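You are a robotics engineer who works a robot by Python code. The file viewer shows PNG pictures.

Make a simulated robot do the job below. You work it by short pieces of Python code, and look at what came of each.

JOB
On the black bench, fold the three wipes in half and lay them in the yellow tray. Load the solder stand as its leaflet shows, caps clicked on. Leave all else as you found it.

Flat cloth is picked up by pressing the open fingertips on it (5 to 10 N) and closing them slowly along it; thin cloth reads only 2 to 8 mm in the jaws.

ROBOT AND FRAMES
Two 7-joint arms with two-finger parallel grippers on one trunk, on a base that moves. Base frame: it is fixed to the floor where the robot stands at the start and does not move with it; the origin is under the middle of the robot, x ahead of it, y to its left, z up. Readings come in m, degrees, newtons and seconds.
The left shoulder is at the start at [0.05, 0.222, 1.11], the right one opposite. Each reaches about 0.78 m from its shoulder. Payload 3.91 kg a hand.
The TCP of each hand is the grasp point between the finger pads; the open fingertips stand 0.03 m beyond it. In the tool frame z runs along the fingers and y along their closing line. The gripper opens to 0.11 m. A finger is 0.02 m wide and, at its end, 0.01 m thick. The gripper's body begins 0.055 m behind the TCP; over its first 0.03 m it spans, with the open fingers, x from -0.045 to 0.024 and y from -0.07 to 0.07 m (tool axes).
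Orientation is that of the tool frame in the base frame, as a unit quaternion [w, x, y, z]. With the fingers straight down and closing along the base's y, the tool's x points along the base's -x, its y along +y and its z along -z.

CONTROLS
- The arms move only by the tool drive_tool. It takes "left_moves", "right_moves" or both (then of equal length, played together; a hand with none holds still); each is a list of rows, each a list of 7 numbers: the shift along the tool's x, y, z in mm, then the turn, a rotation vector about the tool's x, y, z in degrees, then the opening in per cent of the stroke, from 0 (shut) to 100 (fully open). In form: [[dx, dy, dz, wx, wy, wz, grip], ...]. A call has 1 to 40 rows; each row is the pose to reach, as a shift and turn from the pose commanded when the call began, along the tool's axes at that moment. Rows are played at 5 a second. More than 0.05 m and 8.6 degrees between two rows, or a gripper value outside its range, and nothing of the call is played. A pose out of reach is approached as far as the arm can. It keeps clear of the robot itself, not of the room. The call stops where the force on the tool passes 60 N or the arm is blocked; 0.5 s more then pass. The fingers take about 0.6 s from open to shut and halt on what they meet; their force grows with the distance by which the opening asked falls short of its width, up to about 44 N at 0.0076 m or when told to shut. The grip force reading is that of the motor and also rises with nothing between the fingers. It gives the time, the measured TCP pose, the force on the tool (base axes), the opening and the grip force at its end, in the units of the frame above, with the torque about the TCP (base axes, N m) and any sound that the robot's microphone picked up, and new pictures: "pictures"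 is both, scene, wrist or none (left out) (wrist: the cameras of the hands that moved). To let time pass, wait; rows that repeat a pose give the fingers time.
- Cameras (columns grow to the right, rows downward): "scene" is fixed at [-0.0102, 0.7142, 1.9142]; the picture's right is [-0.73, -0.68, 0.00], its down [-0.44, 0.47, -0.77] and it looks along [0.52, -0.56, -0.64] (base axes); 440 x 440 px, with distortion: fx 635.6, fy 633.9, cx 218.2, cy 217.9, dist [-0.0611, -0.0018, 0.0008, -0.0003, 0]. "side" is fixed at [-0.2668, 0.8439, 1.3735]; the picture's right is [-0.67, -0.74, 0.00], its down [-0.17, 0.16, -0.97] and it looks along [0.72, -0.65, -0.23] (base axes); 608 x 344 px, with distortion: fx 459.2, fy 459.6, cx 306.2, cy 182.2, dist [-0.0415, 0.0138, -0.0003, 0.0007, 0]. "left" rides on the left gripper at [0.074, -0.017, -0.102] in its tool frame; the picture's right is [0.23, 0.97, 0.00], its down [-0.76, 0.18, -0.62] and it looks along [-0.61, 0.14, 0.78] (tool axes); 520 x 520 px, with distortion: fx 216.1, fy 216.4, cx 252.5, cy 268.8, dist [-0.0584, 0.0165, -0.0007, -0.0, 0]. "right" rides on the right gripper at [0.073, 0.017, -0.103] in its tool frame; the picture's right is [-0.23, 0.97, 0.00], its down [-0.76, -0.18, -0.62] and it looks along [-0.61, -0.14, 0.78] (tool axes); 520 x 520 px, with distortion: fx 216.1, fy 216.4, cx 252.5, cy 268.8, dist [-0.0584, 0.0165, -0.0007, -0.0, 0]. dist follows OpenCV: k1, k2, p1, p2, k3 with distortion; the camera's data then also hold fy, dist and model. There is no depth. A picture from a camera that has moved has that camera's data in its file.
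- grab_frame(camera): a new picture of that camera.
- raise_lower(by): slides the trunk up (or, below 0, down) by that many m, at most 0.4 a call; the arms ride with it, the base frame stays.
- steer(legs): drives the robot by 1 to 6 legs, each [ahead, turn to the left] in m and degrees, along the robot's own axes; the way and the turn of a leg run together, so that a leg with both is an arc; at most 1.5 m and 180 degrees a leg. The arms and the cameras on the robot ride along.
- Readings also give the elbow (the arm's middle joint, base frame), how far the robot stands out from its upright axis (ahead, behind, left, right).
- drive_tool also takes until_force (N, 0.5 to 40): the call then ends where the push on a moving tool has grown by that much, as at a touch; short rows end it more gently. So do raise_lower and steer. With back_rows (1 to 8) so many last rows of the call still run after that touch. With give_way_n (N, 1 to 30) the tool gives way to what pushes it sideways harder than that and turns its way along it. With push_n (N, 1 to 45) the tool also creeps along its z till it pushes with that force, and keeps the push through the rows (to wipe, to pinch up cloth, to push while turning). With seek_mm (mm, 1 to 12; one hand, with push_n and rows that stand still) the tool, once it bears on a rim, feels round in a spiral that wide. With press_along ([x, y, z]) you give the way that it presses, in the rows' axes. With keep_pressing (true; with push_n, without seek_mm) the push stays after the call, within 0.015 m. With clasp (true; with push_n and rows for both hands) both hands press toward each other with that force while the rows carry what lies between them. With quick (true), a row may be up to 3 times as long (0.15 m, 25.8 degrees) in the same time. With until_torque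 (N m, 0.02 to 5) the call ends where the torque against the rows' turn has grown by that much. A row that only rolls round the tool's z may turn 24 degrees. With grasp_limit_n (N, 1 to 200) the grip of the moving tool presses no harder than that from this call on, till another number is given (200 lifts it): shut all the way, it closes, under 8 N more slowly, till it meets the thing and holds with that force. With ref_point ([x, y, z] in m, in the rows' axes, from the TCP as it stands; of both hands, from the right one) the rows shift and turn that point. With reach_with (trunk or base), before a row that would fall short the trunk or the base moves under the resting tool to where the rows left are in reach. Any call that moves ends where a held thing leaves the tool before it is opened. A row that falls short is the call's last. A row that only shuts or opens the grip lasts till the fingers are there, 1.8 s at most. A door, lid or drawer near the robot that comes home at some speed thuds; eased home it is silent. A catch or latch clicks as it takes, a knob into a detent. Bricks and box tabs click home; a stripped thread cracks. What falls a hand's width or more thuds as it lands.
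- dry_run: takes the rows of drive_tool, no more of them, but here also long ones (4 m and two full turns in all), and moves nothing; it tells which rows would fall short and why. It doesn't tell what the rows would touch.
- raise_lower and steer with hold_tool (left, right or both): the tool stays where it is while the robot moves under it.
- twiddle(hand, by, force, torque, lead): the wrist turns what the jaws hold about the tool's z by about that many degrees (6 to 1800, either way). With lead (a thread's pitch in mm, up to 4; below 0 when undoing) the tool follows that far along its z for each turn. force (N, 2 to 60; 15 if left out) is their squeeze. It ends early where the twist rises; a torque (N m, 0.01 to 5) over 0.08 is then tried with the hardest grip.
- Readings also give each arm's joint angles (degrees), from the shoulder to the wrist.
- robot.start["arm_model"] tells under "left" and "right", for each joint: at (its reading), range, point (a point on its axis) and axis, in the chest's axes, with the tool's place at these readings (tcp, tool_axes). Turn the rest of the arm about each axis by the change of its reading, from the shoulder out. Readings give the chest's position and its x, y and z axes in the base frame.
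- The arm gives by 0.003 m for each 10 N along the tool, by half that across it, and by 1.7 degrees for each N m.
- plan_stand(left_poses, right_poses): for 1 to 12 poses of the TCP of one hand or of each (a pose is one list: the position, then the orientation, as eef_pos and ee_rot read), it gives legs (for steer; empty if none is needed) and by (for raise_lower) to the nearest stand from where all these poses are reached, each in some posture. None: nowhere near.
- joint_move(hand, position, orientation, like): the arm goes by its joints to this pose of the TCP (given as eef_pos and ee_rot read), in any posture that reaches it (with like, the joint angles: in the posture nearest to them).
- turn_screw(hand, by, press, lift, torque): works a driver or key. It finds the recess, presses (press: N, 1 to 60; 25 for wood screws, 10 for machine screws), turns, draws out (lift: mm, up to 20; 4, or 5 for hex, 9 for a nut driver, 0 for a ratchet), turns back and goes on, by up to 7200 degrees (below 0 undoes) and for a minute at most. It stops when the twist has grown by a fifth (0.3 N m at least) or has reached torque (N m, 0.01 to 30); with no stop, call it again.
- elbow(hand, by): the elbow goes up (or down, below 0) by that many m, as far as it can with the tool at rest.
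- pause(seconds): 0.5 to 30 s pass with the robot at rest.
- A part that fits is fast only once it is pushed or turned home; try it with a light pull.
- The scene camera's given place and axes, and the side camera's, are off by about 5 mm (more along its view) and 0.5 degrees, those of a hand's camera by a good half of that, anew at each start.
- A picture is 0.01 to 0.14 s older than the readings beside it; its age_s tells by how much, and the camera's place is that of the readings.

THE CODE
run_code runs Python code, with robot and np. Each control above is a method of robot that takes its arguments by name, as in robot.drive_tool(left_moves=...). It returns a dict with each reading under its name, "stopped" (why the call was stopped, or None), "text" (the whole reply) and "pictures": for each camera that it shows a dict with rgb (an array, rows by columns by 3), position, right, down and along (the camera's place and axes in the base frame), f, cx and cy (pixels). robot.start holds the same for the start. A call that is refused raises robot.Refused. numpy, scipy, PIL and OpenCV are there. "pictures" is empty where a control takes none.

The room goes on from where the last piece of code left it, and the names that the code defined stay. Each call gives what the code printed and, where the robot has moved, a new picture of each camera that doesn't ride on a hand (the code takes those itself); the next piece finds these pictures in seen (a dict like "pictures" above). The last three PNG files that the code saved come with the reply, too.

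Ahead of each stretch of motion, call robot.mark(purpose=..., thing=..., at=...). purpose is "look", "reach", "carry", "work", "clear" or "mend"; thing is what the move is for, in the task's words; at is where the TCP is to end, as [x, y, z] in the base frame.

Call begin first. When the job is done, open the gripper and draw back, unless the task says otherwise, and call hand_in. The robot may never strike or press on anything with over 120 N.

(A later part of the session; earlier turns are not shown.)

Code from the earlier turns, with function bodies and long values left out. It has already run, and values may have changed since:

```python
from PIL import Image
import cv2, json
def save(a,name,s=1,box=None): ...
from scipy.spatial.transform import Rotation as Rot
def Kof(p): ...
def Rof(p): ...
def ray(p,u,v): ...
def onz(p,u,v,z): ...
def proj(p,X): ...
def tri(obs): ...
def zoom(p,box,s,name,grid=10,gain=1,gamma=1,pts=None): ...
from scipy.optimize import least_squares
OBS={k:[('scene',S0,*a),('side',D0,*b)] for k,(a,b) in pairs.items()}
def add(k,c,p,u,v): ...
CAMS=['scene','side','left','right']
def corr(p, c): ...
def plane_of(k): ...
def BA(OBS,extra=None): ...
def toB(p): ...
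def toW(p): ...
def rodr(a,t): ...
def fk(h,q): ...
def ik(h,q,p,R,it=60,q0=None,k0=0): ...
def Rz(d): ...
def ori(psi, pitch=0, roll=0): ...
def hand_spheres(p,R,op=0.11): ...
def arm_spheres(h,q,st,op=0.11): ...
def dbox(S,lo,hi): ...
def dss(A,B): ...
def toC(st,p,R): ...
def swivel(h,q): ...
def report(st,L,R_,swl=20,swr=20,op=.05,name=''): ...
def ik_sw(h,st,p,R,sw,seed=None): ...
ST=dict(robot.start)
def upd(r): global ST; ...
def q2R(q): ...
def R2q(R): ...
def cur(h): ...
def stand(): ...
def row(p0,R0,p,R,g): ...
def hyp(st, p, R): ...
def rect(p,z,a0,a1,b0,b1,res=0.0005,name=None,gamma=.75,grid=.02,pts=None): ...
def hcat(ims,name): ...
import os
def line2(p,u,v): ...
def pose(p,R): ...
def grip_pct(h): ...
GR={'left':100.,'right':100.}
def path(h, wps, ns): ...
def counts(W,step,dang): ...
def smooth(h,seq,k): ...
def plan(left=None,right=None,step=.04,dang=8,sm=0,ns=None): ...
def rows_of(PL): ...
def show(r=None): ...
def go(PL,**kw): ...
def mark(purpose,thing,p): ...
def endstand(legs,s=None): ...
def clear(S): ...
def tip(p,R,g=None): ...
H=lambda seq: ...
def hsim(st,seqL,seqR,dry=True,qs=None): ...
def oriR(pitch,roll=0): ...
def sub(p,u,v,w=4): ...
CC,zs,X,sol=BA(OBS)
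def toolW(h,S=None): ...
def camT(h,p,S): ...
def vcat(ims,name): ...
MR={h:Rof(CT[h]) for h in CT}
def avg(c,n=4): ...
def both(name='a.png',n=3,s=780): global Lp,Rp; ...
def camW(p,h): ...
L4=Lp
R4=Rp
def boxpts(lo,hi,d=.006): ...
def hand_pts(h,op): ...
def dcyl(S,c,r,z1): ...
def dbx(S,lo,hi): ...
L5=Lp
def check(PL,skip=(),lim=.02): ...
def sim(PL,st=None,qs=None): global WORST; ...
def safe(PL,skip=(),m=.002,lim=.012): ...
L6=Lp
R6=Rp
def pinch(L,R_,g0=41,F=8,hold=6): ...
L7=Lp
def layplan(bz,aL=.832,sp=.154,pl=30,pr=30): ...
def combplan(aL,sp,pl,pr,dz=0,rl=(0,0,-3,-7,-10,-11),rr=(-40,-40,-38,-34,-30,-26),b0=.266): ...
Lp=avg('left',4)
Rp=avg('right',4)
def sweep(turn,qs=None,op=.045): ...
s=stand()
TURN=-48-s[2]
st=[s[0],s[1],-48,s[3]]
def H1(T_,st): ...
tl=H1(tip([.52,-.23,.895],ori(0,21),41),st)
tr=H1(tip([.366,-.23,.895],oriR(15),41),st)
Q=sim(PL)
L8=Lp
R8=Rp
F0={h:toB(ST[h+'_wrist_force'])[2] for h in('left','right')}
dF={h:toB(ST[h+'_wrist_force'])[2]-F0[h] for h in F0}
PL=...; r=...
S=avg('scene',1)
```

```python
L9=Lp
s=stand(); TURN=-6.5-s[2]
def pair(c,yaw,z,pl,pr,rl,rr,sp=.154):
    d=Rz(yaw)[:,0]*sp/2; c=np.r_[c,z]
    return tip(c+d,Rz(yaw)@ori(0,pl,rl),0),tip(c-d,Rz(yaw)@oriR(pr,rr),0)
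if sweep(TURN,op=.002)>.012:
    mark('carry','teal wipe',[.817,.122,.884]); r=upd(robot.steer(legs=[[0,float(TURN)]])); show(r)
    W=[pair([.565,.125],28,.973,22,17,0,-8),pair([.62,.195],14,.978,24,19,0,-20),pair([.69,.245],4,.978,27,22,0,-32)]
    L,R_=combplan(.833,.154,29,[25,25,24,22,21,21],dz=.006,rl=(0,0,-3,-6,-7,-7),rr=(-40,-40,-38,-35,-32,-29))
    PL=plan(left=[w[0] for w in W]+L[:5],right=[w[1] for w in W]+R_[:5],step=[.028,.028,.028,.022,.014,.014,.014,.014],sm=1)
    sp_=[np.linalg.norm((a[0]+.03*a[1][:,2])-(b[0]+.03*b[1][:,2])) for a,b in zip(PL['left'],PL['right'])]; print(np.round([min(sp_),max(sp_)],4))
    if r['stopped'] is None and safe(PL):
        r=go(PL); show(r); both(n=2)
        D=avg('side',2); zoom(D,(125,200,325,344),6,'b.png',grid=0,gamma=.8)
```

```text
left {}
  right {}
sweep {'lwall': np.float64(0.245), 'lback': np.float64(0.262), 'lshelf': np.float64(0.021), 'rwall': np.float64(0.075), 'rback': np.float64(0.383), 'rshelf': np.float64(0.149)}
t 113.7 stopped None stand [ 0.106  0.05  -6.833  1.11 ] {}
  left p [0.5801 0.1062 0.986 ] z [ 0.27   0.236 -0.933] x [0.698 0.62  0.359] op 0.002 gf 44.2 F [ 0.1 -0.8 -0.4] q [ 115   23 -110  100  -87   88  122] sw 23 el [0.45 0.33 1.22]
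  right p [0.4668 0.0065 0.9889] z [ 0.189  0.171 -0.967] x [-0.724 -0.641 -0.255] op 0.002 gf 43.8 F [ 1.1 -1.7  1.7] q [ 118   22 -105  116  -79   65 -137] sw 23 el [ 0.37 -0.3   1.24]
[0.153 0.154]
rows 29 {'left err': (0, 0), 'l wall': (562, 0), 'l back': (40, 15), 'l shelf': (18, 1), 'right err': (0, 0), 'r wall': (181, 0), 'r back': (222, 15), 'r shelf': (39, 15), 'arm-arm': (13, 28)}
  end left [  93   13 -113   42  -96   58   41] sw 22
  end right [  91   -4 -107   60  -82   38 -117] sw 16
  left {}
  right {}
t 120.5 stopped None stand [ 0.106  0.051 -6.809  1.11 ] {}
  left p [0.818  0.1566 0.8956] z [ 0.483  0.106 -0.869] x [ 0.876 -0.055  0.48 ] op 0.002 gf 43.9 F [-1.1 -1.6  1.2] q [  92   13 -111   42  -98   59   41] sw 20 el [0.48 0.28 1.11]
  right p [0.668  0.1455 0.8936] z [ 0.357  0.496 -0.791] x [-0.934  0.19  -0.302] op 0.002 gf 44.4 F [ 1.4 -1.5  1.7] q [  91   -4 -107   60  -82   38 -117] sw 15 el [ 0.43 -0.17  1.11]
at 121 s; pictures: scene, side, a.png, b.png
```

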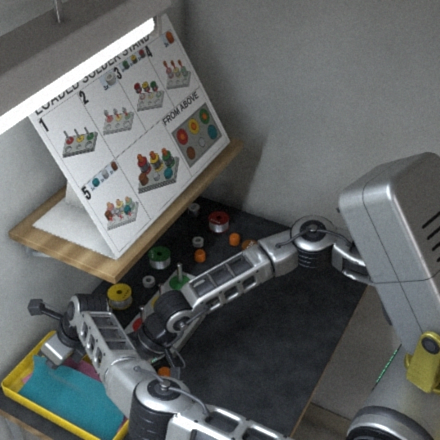

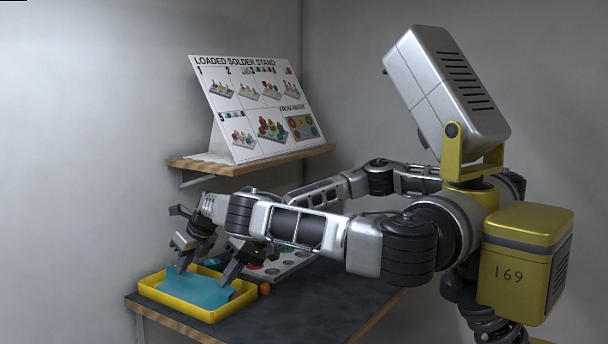

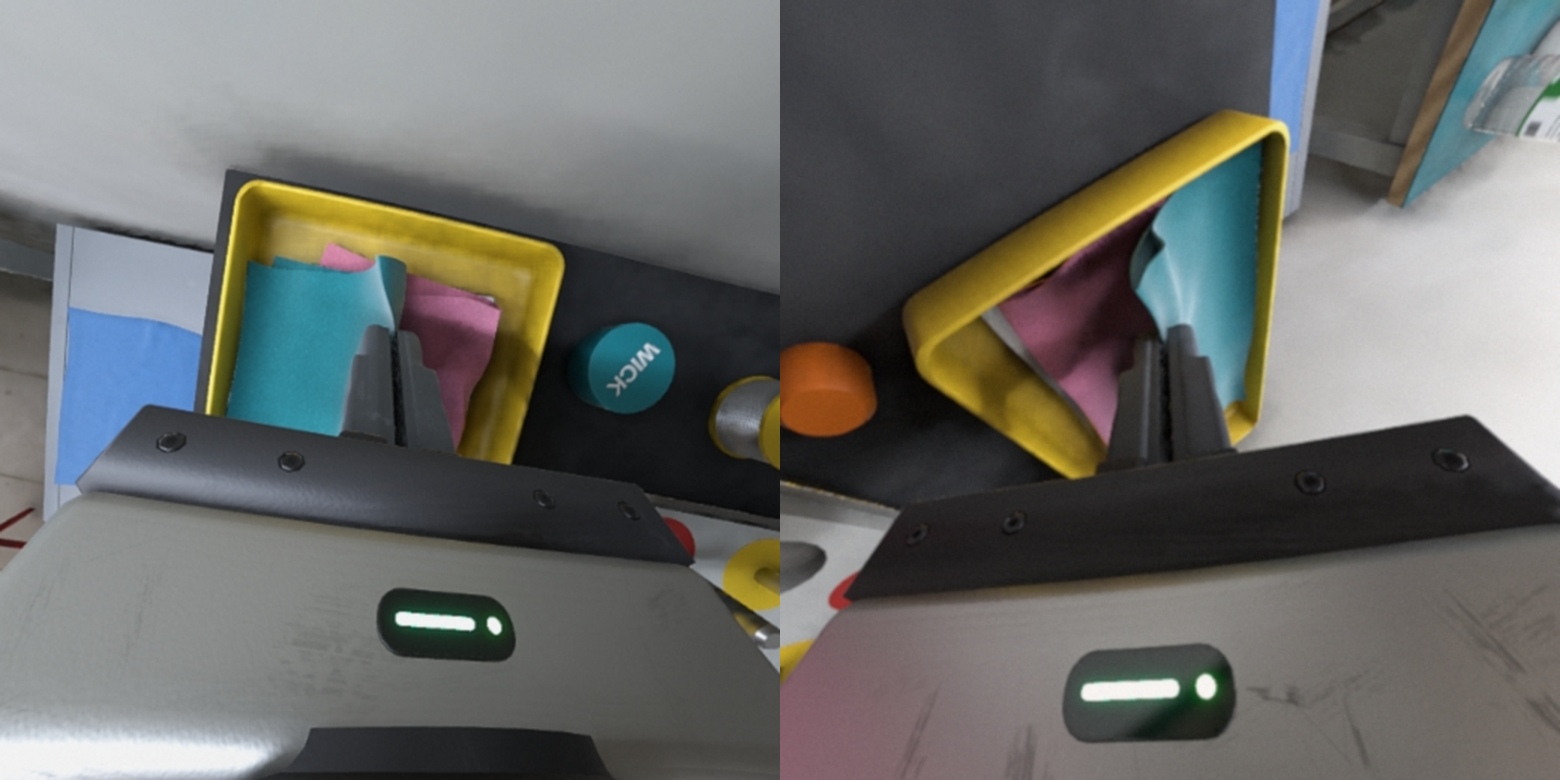

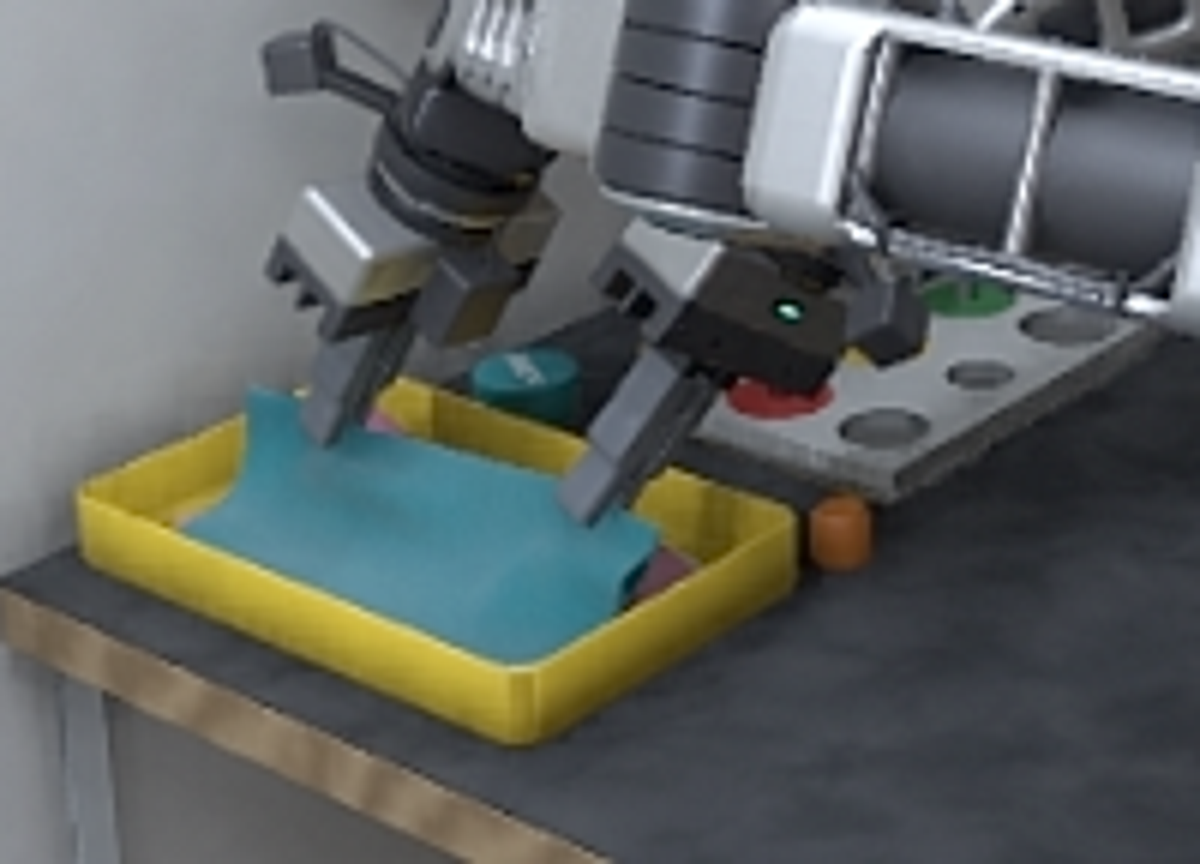

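```python
PL=plan(left=L[5:],right=R_[5:],step=.010)
if safe(PL):
    mark('carry','teal wipe',L[5][0]); r=go(PL); show(r); both(n=2)
    S=avg('scene',4); i1=rect(corr(camW(Lp,'left'),CC['left']),.832,.62,.92,.06,.27,res=.0004); i2=rect(corr(S,CC['scene']),.832,.62,.92,.06,.27,res=.0004); hcat([i1,i2],'c.png')
```

```text
rows 4 {'left err': (0, 0), 'l wall': (576, 3), 'l back': (40, 0), 'l shelf': (34, 1), 'right err': (0, 0), 'r wall': (270, 3), 'r back': (222, 0), 'r shelf': (70, 0), 'arm-arm': (9, 3)}
  end left [  89    6 -111   34  -97   59   41] sw 20
  end right [  92    0 -109   64  -84   39 -117] sw 17
  left {}
  right {}
t 121.8 stopped None stand [ 0.106  0.051 -6.809  1.11 ] {}
  left p [0.8179 0.1217 0.882 ] z [ 0.489  0.105 -0.866] x [ 0.872 -0.063  0.485] op 0.002 gf 43.8 F [-0.9  1.9  0.1] q [  90    6 -111   35  -98   59   41] sw 20 el [0.48 0.24 1.1 ]
  right p [0.6683 0.1115 0.881 ] z [ 0.355  0.454 -0.817] x [-0.935  0.17  -0.312] op 0.002 gf 44.0 F [ 0.9 -0.8  0. ] q [  92    0 -109   64  -84   39 -117] sw 17 el [ 0.43 -0.19  1.11]
at 122 s; pictures: scene, side, a.png, c.png
```

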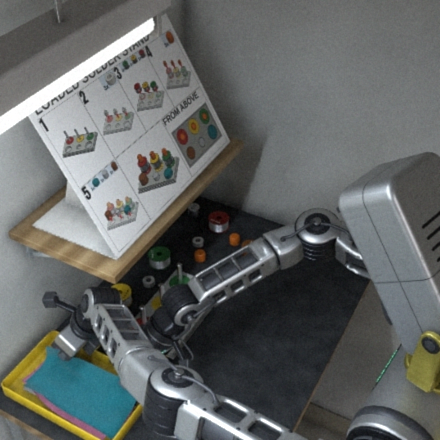

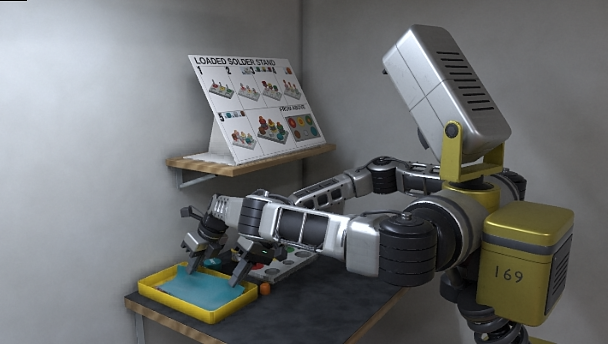

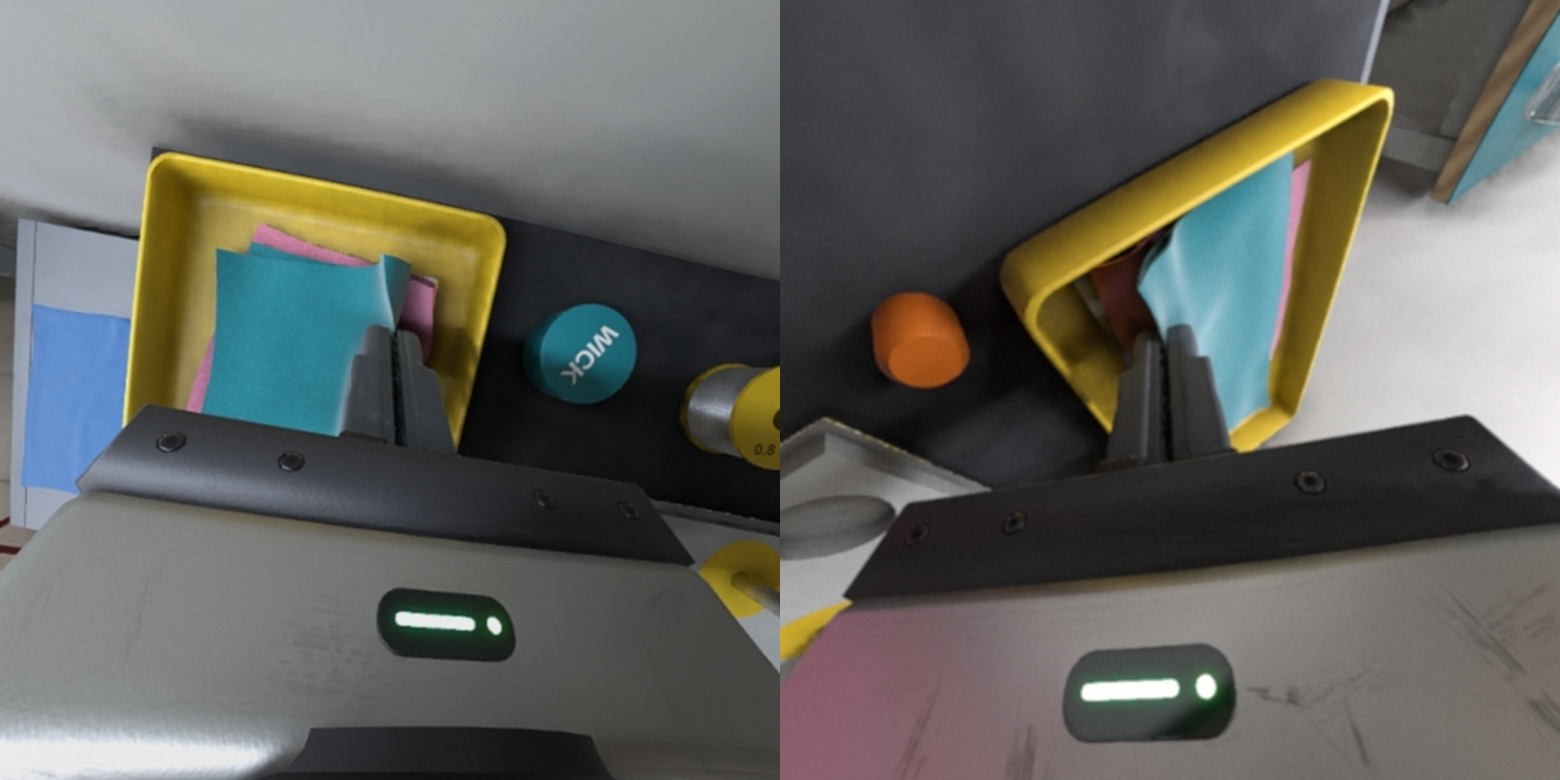

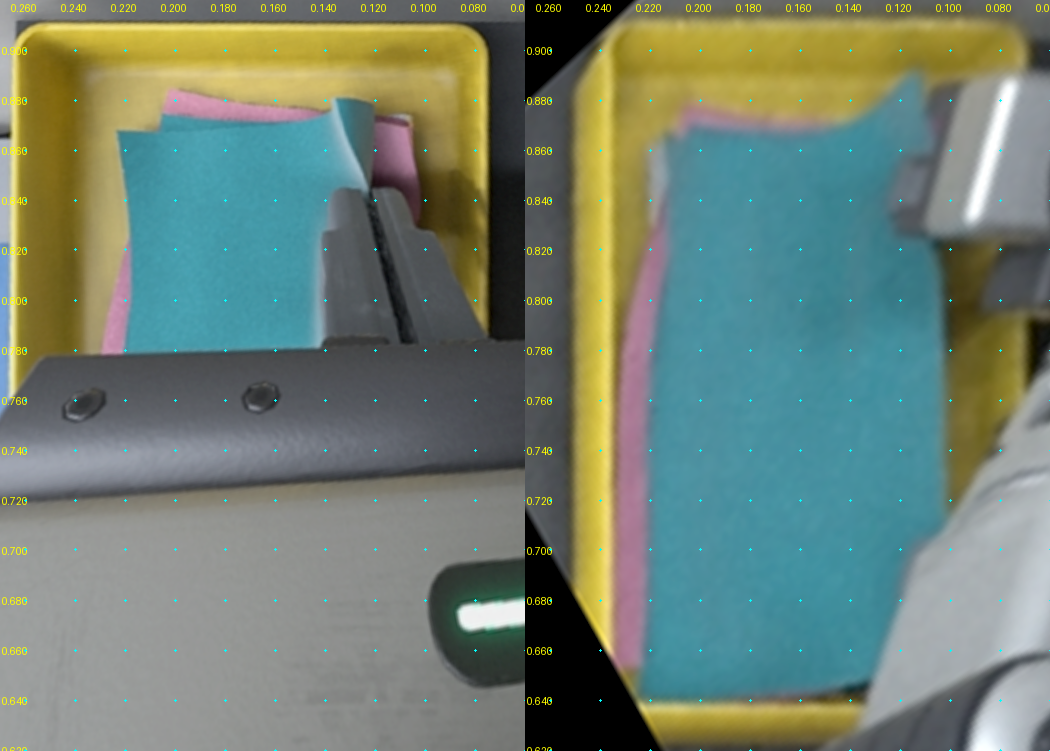

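```python
pl,Rl=cur('left');pr,Rr=cur('right')
PL=plan(left=[(pl,Rl,18),tip([.822,.121,.874],ori(0,30,-1),18),tip([.755,.15,.892],ori(0,30,0),30)],right=[(pr,Rr,18),tip([.670,.121,.879],oriR(22,-27),18),tip([.595,.125,.897],oriR(22,-15),30)],ns=[1,2,3])
if safe(PL):
    mark('clear','teal wipe',PL['left'][-1][0]); r=go(PL); show(r); both(n=3)
    D=avg('side',3); zoom(D,(135,240,265,330),9,'b.png',grid=0,gamma=.8)
    S=avg('scene',4); i1=rect(corr(camW(Lp,'left'),CC['left']),.834,.62,.92,.06,.27,res=.0004); i2=rect(corr(S,CC['scene']),.834,.62,.92,.06,.27,res=.0004); hcat([i1,i2],'c.png')
```

```text
rows 6 {'left err': (0, 0), 'l wall': (576, 0), 'l back': (41, 0), 'l shelf': (20, 4), 'right err': (0, 0), 'r wall': (264, 2), 'r back': (222, 0), 'r shelf': (64, 2), 'arm-arm': (8, 0)}
  end left [ 101   29 -113   79 -105   59   64] sw 20
  end right [ 108   -2 -114   86  -91   50  -92] sw 30
  left {}
  right {'fing:rimR': (8, 0)}
t 123.7 stopped None stand [ 0.106  0.05  -6.816  1.11 ] {}
  left p [0.7404 0.1503 0.9183] z [ 0.497  0.004 -0.868] x [ 0.868 -0.006  0.497] op 0.0326 gf 0.0 F [0.7 0.2 0.7] q [ 102   28 -115   79 -103   58   64] sw 22 el [0.46 0.36 1.16]
  right p [0.5838 0.1178 0.9232] z [ 0.378  0.238 -0.894] x [-0.926  0.102 -0.365] op 0.033 gf 0.1 F [ 3.2 -1.   0.6] q [ 108   -2 -114   86  -91   49  -92] sw 31 el [ 0.42 -0.18  1.2 ]
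at 124 s; pictures: scene, side, a.png, b.png, c.png
```

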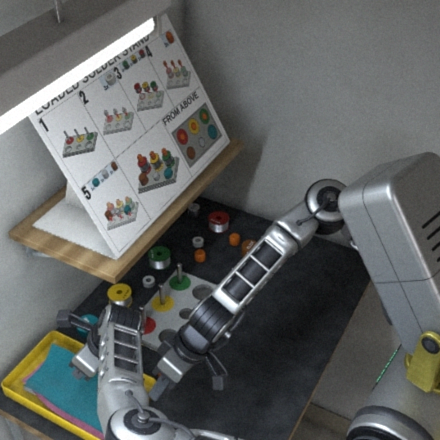

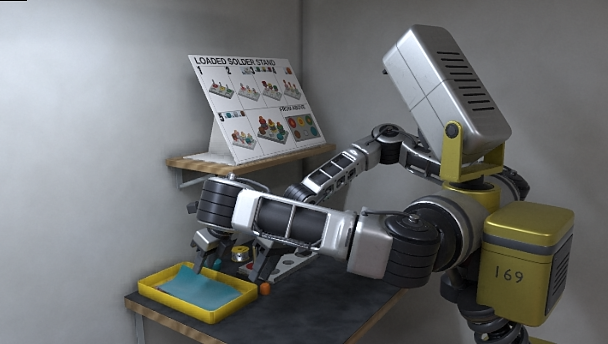

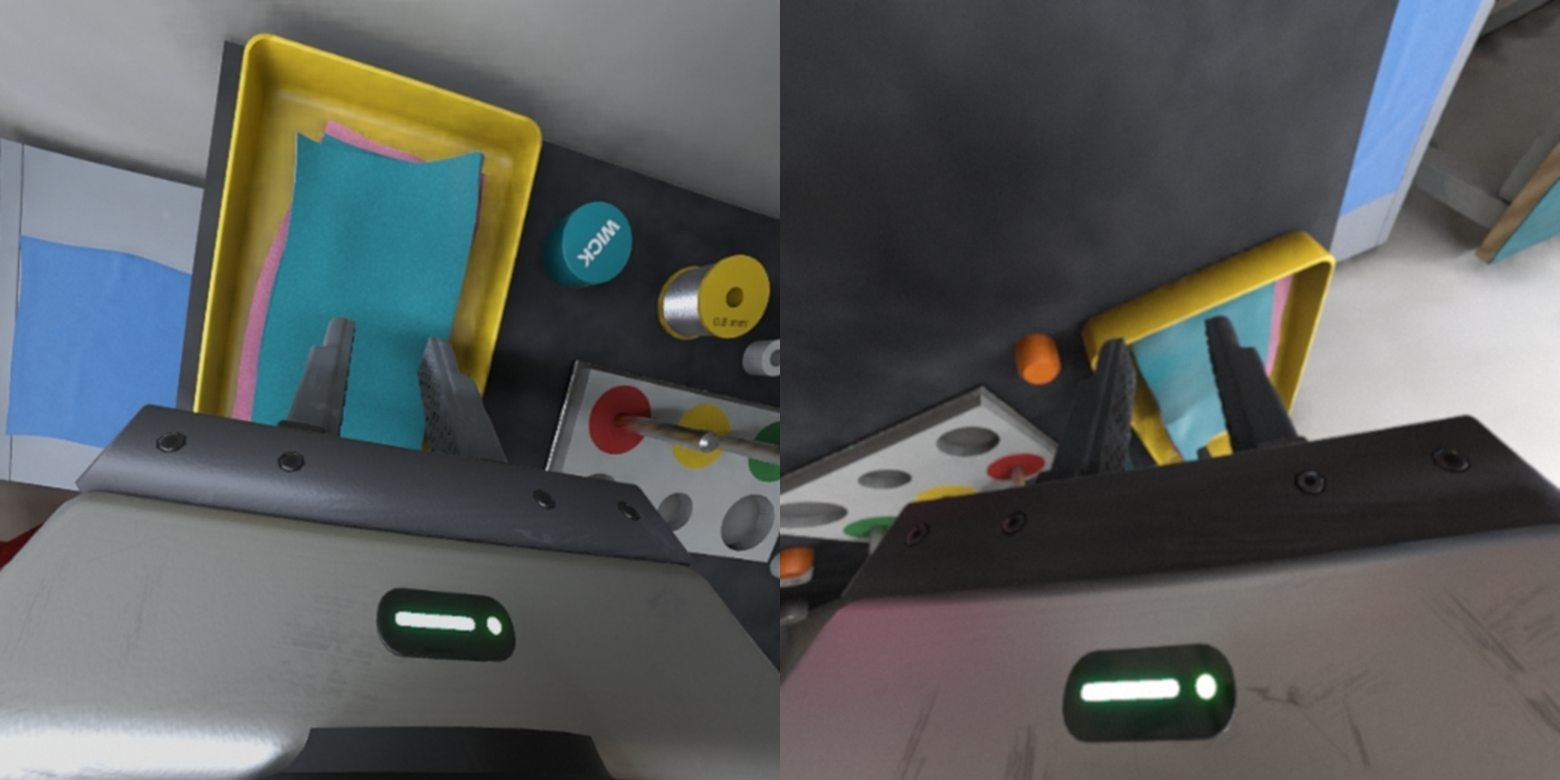

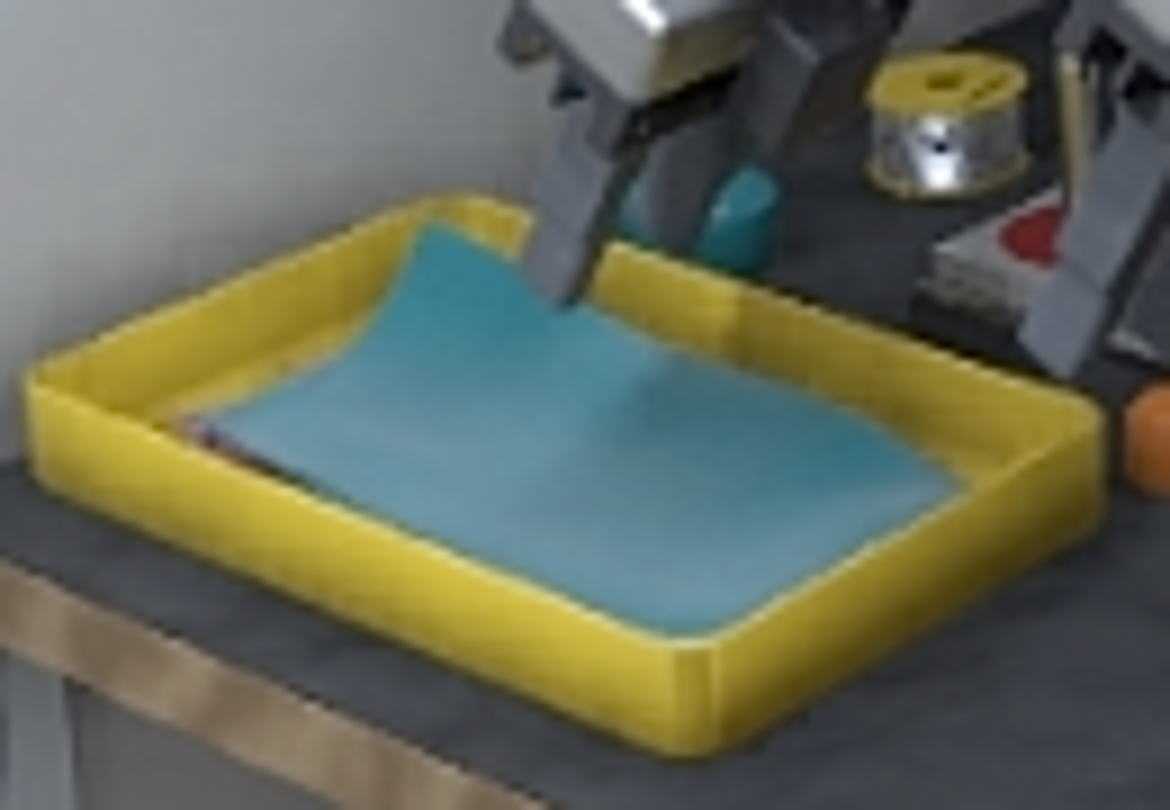

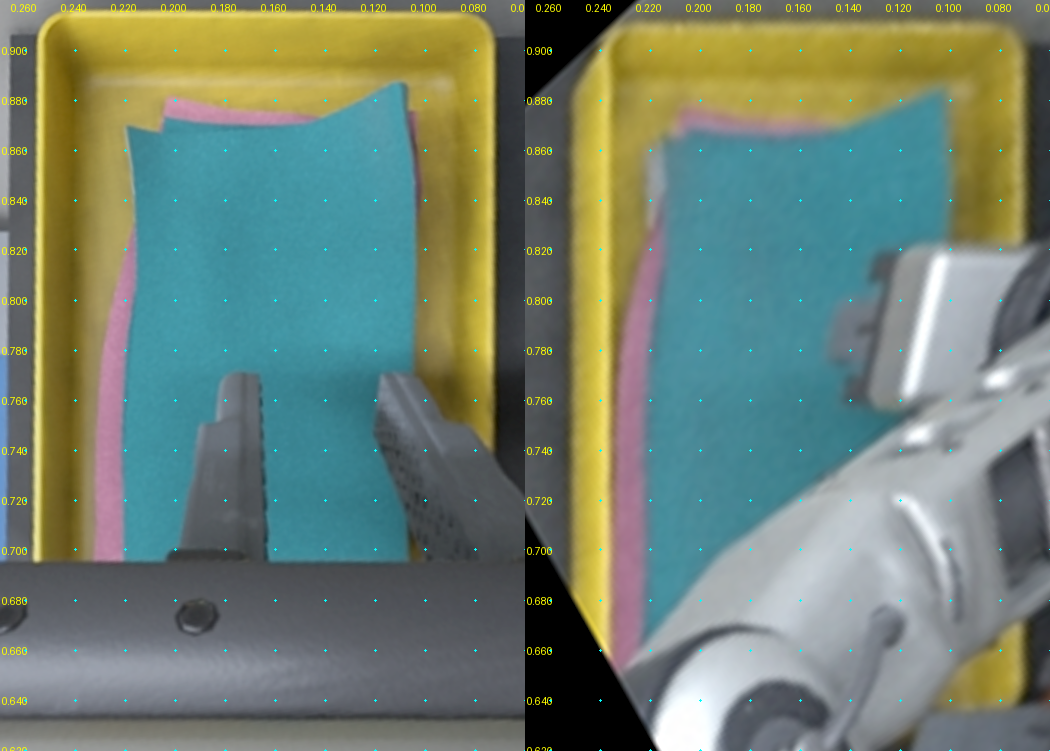

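```python
for h in('left','right'):
    r=robot.grab_frame(camera=h); print(list(r.keys()))
    p=r['pictures'][h]
    if h+'_eef_pos' in r: print(h,r[h+'_eef_pos'],ST[h+'_eef_pos'],camT(h,p,r)['position'])
for nm,p in dict(L4=L4,L5=L5,L6=L6,L7=L7,L8=L8,L9=L9,Lp=Lp).items():
    t,R=p['tool']; print(nm,R.T@(p['told']-t)*1000,np.degrees(Rot.from_matrix(Rof(p)@R@MR['left'].T).as_rotvec()))
for nm,p in dict(R4=R4,R6=R6,R8=R8,Rp=Rp).items():
    t,R=p['tool']; print(nm,R.T@(p['told']-t)*1000,np.degrees(Rot.from_matrix(Rof(p)@R@MR['right'].T).as_rotvec()))
L10=Lp;R10=Rp
print('teal corner',toB(tri([(corr(D,CC['side']),183,264),(corr(L10,CC['left']),320,101.5)])[0]))
# leaflet, rectified from the side and scene cameras
Dl=avg('side',8); Sl=avg('scene',8)
src=np.float32([[187.3,54.6],[287.5,58.6],[324.5,135],[235.5,165]]); dst=np.float32([[0,0],[1200,0],[1200,850],[0,850]])
a_=cv2.warpPerspective(Dl['rgb'],cv2.getPerspectiveTransform(src,dst),(1200,850),flags=cv2.INTER_CUBIC); Image.fromarray(a_).save('a.png')
src=np.float32([[24,108],[165,12.5],[230,141],[116,259.5]])
a_=cv2.warpPerspective(Sl['rgb'],cv2.getPerspectiveTransform(src,dst),(1200,850),flags=cv2.INTER_CUBIC); Image.fromarray(np.clip(a_*1.25,0,255).astype(np.uint8)).save('b.png')
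```

```text
['stopped', 'text', 'taken', 'pictures']
['stopped', 'text', 'taken', 'pictures']
L4 [  70.4145  -18.0913 -102.8824] [-0.4616 -0.2232 -0.0455]
L5 [  72.6029  -16.7357 -103.4408] [-0.0169 -0.025   0.1065]
L6 [  72.615   -16.5882 -103.0898] [0.0132 0.0345 0.081 ]
L7 [  72.3231  -16.9735 -103.6606] [-0.1203 -0.0449  0.111 ]
L8 [  72.6239  -16.75   -103.1704] [0.0157 0.0065 0.0582]
L9 [  72.4693  -16.4304 -103.5368] [0.0155 0.0612 0.0162]
Lp [  72.7502  -16.7903 -103.2907] [ 0.0367 -0.0223  0.1159]
R4 [  73.1563   17.1689 -100.8458] [-0.0308  0.0243  0.058 ]
R6 [  72.8501   17.3642 -100.8909] [-0.0677  0.1218  0.0038]
R8 [  72.8513   17.1235 -101.1907] [-0.1188  0.0307 -0.0253]
Rp [  73.2827   16.729  -100.8203] [-0.0121  0.0609 -0.008 ]
teal corner [0.865  0.1178 0.8643]
at 124 s; pictures: a.png, b.png
```

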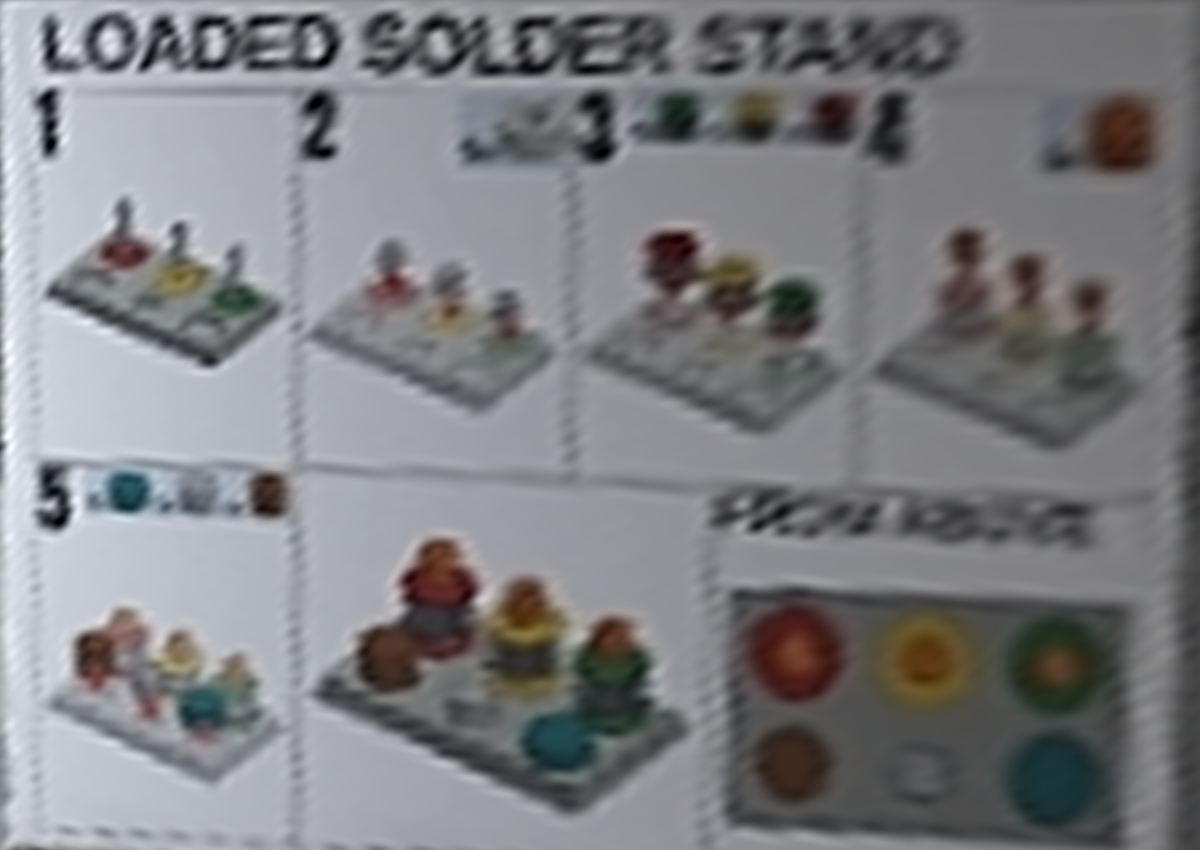

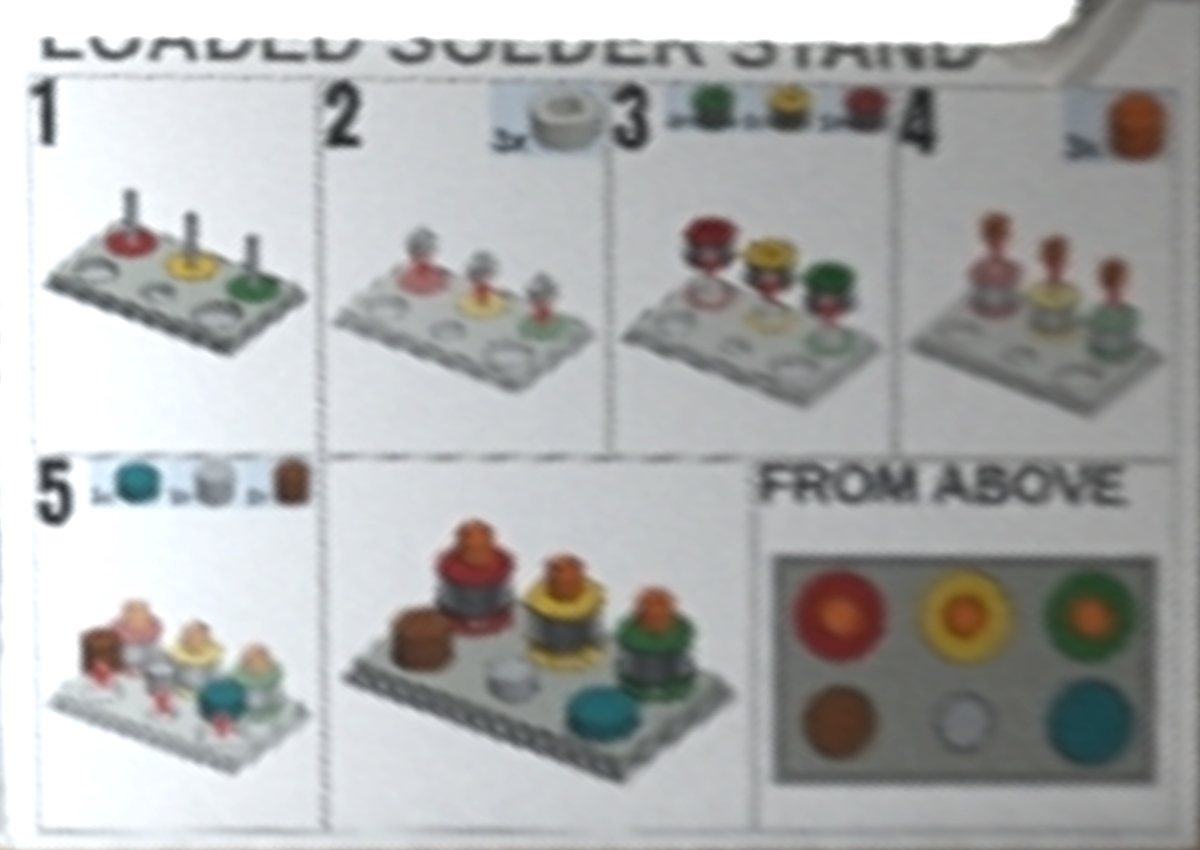

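```python
MNT={'left':np.array([.07262,-.01672,-.1033]),'right':np.array([.0730,.0171,-.1009])}
from scipy.ndimage import map_coordinates, gaussian_filter
def edge_circle(p,c,z,r0,span=.003,n=72,sign=0,ret=False,angs=None):
    # fit a horizontal circle at height z near c (bench coords) to colour edges
    img=np.stack([gaussian_filter(p['rgb'][...,k].astype(float),.6) for k in range(3)],-1); c=np.array(c[:2],float); r=r0
    for it,sp in enumerate((span,span*.6,span*.4)):
        th=np.linspace(0,2*np.pi,n,endpoint=False) if angs is None else np.radians(angs); rr=np.linspace(r-sp,r+sp,41); pts=[];wt=[]
        for t in th:
            P3=np.c_[c[0]+rr*np.cos(t),c[1]+rr*np.sin(t),np.full(41,z)]; uv=proj(p,toW(P3))
            if uv.min()<1 or uv[:,0].max()>img.shape[1]-2 or uv[:,1].max()>img.shape[0]-2: continue
            pr=np.stack([map_coordinates(img[...,k],[uv[:,1],uv[:,0]],order=1) for k in range(3)],1); d=np.gradient(gaussian_filter(pr,(1.5,0)),axis=0)
            g=np.linalg.norm(d,axis=1) if sign==0 else np.maximum(sign*d.sum(1),0); j=g[2:-2].argmax()+2
            w=np.maximum(g-.6*g[j],0)*(np.abs(np.arange(41)-j)<7); 
            if w.sum()<=0: continue
            pts.append((P3[:,:2]*w[:,None]).sum(0)/w.sum()); wt.append(g[j])
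        pts=np.array(pts)
        if len(pts)<8: return None
        s_=least_squares(lambda x:(np.linalg.norm(pts-x[:2],axis=1)-x[2])*1000,np.r_[c,r],loss='cauchy',f_scale=.3); c,r=s_.x[:2],s_.x[2]
    inl=(np.abs(s_.fun)<.5).sum()/len(th)
    return (c,r,inl,pts) if ret else (c,r,inl)
ZP=.8355
FE=dict(discR=(ZP,.025),discY=(ZP,.025),discG=(ZP,.025),h1=(ZP,.021),h2=(ZP,.016),h3=(ZP,.025),wick=(.843,.024),yelspool=(.849,.025),spA=(.833,.013),flux=(.856,.02))
for nm,p in dict(L4=L4,L5=L5,L6=L6,L7=L7,L8=L8,L9=L9,L10=L10).items():
    pc=corr(p,CC['left'])
    for k,(z,r0) in FE.items():
        c=toB(X[k]); uv=proj(pc,toW([c[0],c[1],z]))[0]
        if not(5<uv[0]<515 and 5<uv[1]<300): continue
        o=edge_circle(pc,c,z,r0,.005)
        if o: print(nm,k,o[0],round(o[1]*1000,2),round(o[2],2),uv.round())
```

```text
L4 discR [ 0.7409 -0.0359] 25.87 0.92 [442. 122.]
L4 discY [ 0.7409 -0.1114] 25.9 0.74 [493. 140.]
L4 h1 [ 0.6775 -0.0355] 21.73 0.96 [420. 178.]
L4 h2 [ 0.6775 -0.1111] 16.75 0.92 [467. 193.]
L4 h3 [ 0.6775 -0.1868] 25.89 0.53 [511. 206.]
L5 discR [ 0.7403 -0.0372] 26.07 0.89 [400. 284.]
L5 discY [ 0.7402 -0.1132] 25.97 0.82 [463. 297.]
L5 wick [0.8496 0.0241] 25.11 0.97 [379. 162.]
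L5 yelspool [ 0.8386 -0.0829] 27.95 0.79 [484. 196.]
L6 h2 [ 0.6789 -0.1101] 16.92 0.62 [288.  26.]
L6 h3 [ 0.6786 -0.1856] 25.85 0.9 [409.  70.]
L6 spA [ 0.6384 -0.2685] 14.09 0.99 [482. 177.]
L7 discR [ 0.741 -0.035] 25.8 0.74 [272.  28.]
L7 discY [ 0.7408 -0.1101] 25.74 0.94 [342.  53.]
L7 discG [ 0.7406 -0.1853] 25.87 0.94 [405.  76.]
L7 h1 [ 0.6778 -0.0346] 21.71 0.96 [258. 100.]
L7 h2 [ 0.6776 -0.1099] 16.69 1.0 [323. 120.]
L7 h3 [ 0.6775 -0.1851] 25.7 0.99 [382. 139.]
L7 spA [ 0.6376 -0.2679] 14.2 0.97 [425. 191.]
L7 flux [ 0.6452 -0.3622] 21.3 0.47 [504. 205.]
L8 spA [ 0.6387 -0.2693] 14.13 1.0 [87. 63.]
L8 flux [ 0.6463 -0.3634] 20.94 0.92 [255.  75.]
L9 h2 [ 0.6776 -0.11  ] 16.76 0.88 [174.  25.]
L9 h3 [ 0.6775 -0.1851] 25.68 0.97 [248.  48.]
L9 spA [ 0.6374 -0.2688] 14.23 0.93 [313. 114.]
L9 flux [ 0.6447 -0.3627] 21.12 0.89 [402. 124.]
L10 discR [ 0.7403 -0.0374] 26.04 0.93 [411. 280.]
L10 discY [ 0.7401 -0.1131] 25.92 0.72 [464. 291.]
L10 wick [0.8495 0.0239] 25.06 0.97 [396. 163.]
L10 yelspool [ 0.8387 -0.0835] 27.57 0.76 [487. 198.]
at 124 s; pictures: none, as the robot has not moved
```

```python
PICS=dict(L4=L4,L5=L5,L6=L6,L7=L7,L8=L8,L9=L9,L10=L10)
for nm,p in PICS.items():
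    pc=corr(p,CC['left'])
    for k,(z,r0) in FE.items():
        if k=='yelspool': continue
        c=toB(X[k]); uv=proj(pc,toW([c[0],c[1],z]))[0]
        if not(5<uv[0]<515 and 5<uv[1]<300): continue
        o=edge_circle(pc,c,z,r0+.001,.005)
        if o and o[2]>.7: add(k,'left',p,*proj(pc,toW([*o[0],z]))[0])
def plane_of(k):
    if k[:4] in('pink','whit','teal'): return 0
    if k[:4]=='disc' or k in('h1','h2','h3'): return 1
    return None
for k in('standNL','standNR','standFL'): OBS.pop(k,None)
CC,zs,X,sol=BA(OBS,extra=lambda x,C,keys:[(x[24]-.822)/.0005]); print(zs,np.sqrt(np.mean(sol.fun**2)))
for c in CAMS: print(c,CC[c][:3]*1000,np.degrees(CC[c][3:]))
for k in X:
    if plane_of(k)!=0: print(k,toB(X[k]))
ims=[]
for p,k in((L4,'postR'),(L5,'postR'),(L10,'postR'),(L7,'postY'),(L7,'postG')):
    pc=corr(p,CC['left']); c=toB(X['disc'+k[-1]]); pts=proj(pc,toW([[c[0],c[1],z] for z in(.885,.89,.895,.90)])); m=pts[2].round().astype(int)
    zoom(p,(m[0]-20,m[1]-20,m[0]+20,m[1]+20),8,'t.png',pts=pts); ims.append(Image.open('t.png').copy())
hcat(ims,'a.png'); os.remove('t.png')
t,R=toolW('left'); mp=[[x,y,z] for x in(-.045,-.025,.025) for y in((-.02,.02) if x<-.03 else (-.07,.07)) for z in(-.055,-.085,-.11)]+[[.083,-.019,-.113],[0,0,-.19],[0,0,.03]]
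Dc_=corr(avg('side',5),CC['side']); zoom(Dc_,(180,190,260,280),11,'b.png',pts=proj(Dc_,np.array(mp)@R.T+t),grid=0,gamma=.7)
```

```text
[0.822  0.8363] 0.4297997467562995
scene [3.4886 1.6896 3.467 ] [-0.1132 -0.5663 -0.1332]
side [ 0.8025  1.8244 -5.3347] [0.1653 0.1147 0.1427]
left [-3.3833  3.2992  2.2396] [-0.316   0.1759  0.0714]
right [-4.0458  1.3861  6.8943] [ 0.013  -0.1066  0.0007]
redspool [ 0.7693 -0.4282  0.8466]
yelspool [ 0.8388 -0.0815  0.849 ]
grnspool [ 0.8283 -0.2337  0.8499]
flux [ 0.6452 -0.3635  0.8548]
wick [0.8485 0.0246 0.8433]
tip [ 0.8505 -0.4382  0.8438]
spA [ 0.6376 -0.269   0.8318]
spB [ 0.7811 -0.3399  0.8309]
spC [ 0.8126 -0.1613  0.8303]
capA [0.6338 0.0495 0.8412]
capB [ 0.7505 -0.2971  0.8374]
capC [ 0.7029 -0.3909  0.8396]
postR [ 0.738  -0.0316  0.8979]
postY [ 0.7389 -0.1081  0.897 ]
postG [ 0.74   -0.1858  0.8951]
discR [ 0.7401 -0.0351  0.8365]
discY [ 0.74   -0.11    0.8366]
discG [ 0.74   -0.1849  0.8362]
h1 [ 0.677  -0.0346  0.8362]
h2 [ 0.677  -0.1099  0.8359]
h3 [ 0.677  -0.185   0.8361]
at 124 s; pictures: a.png, b.png
```

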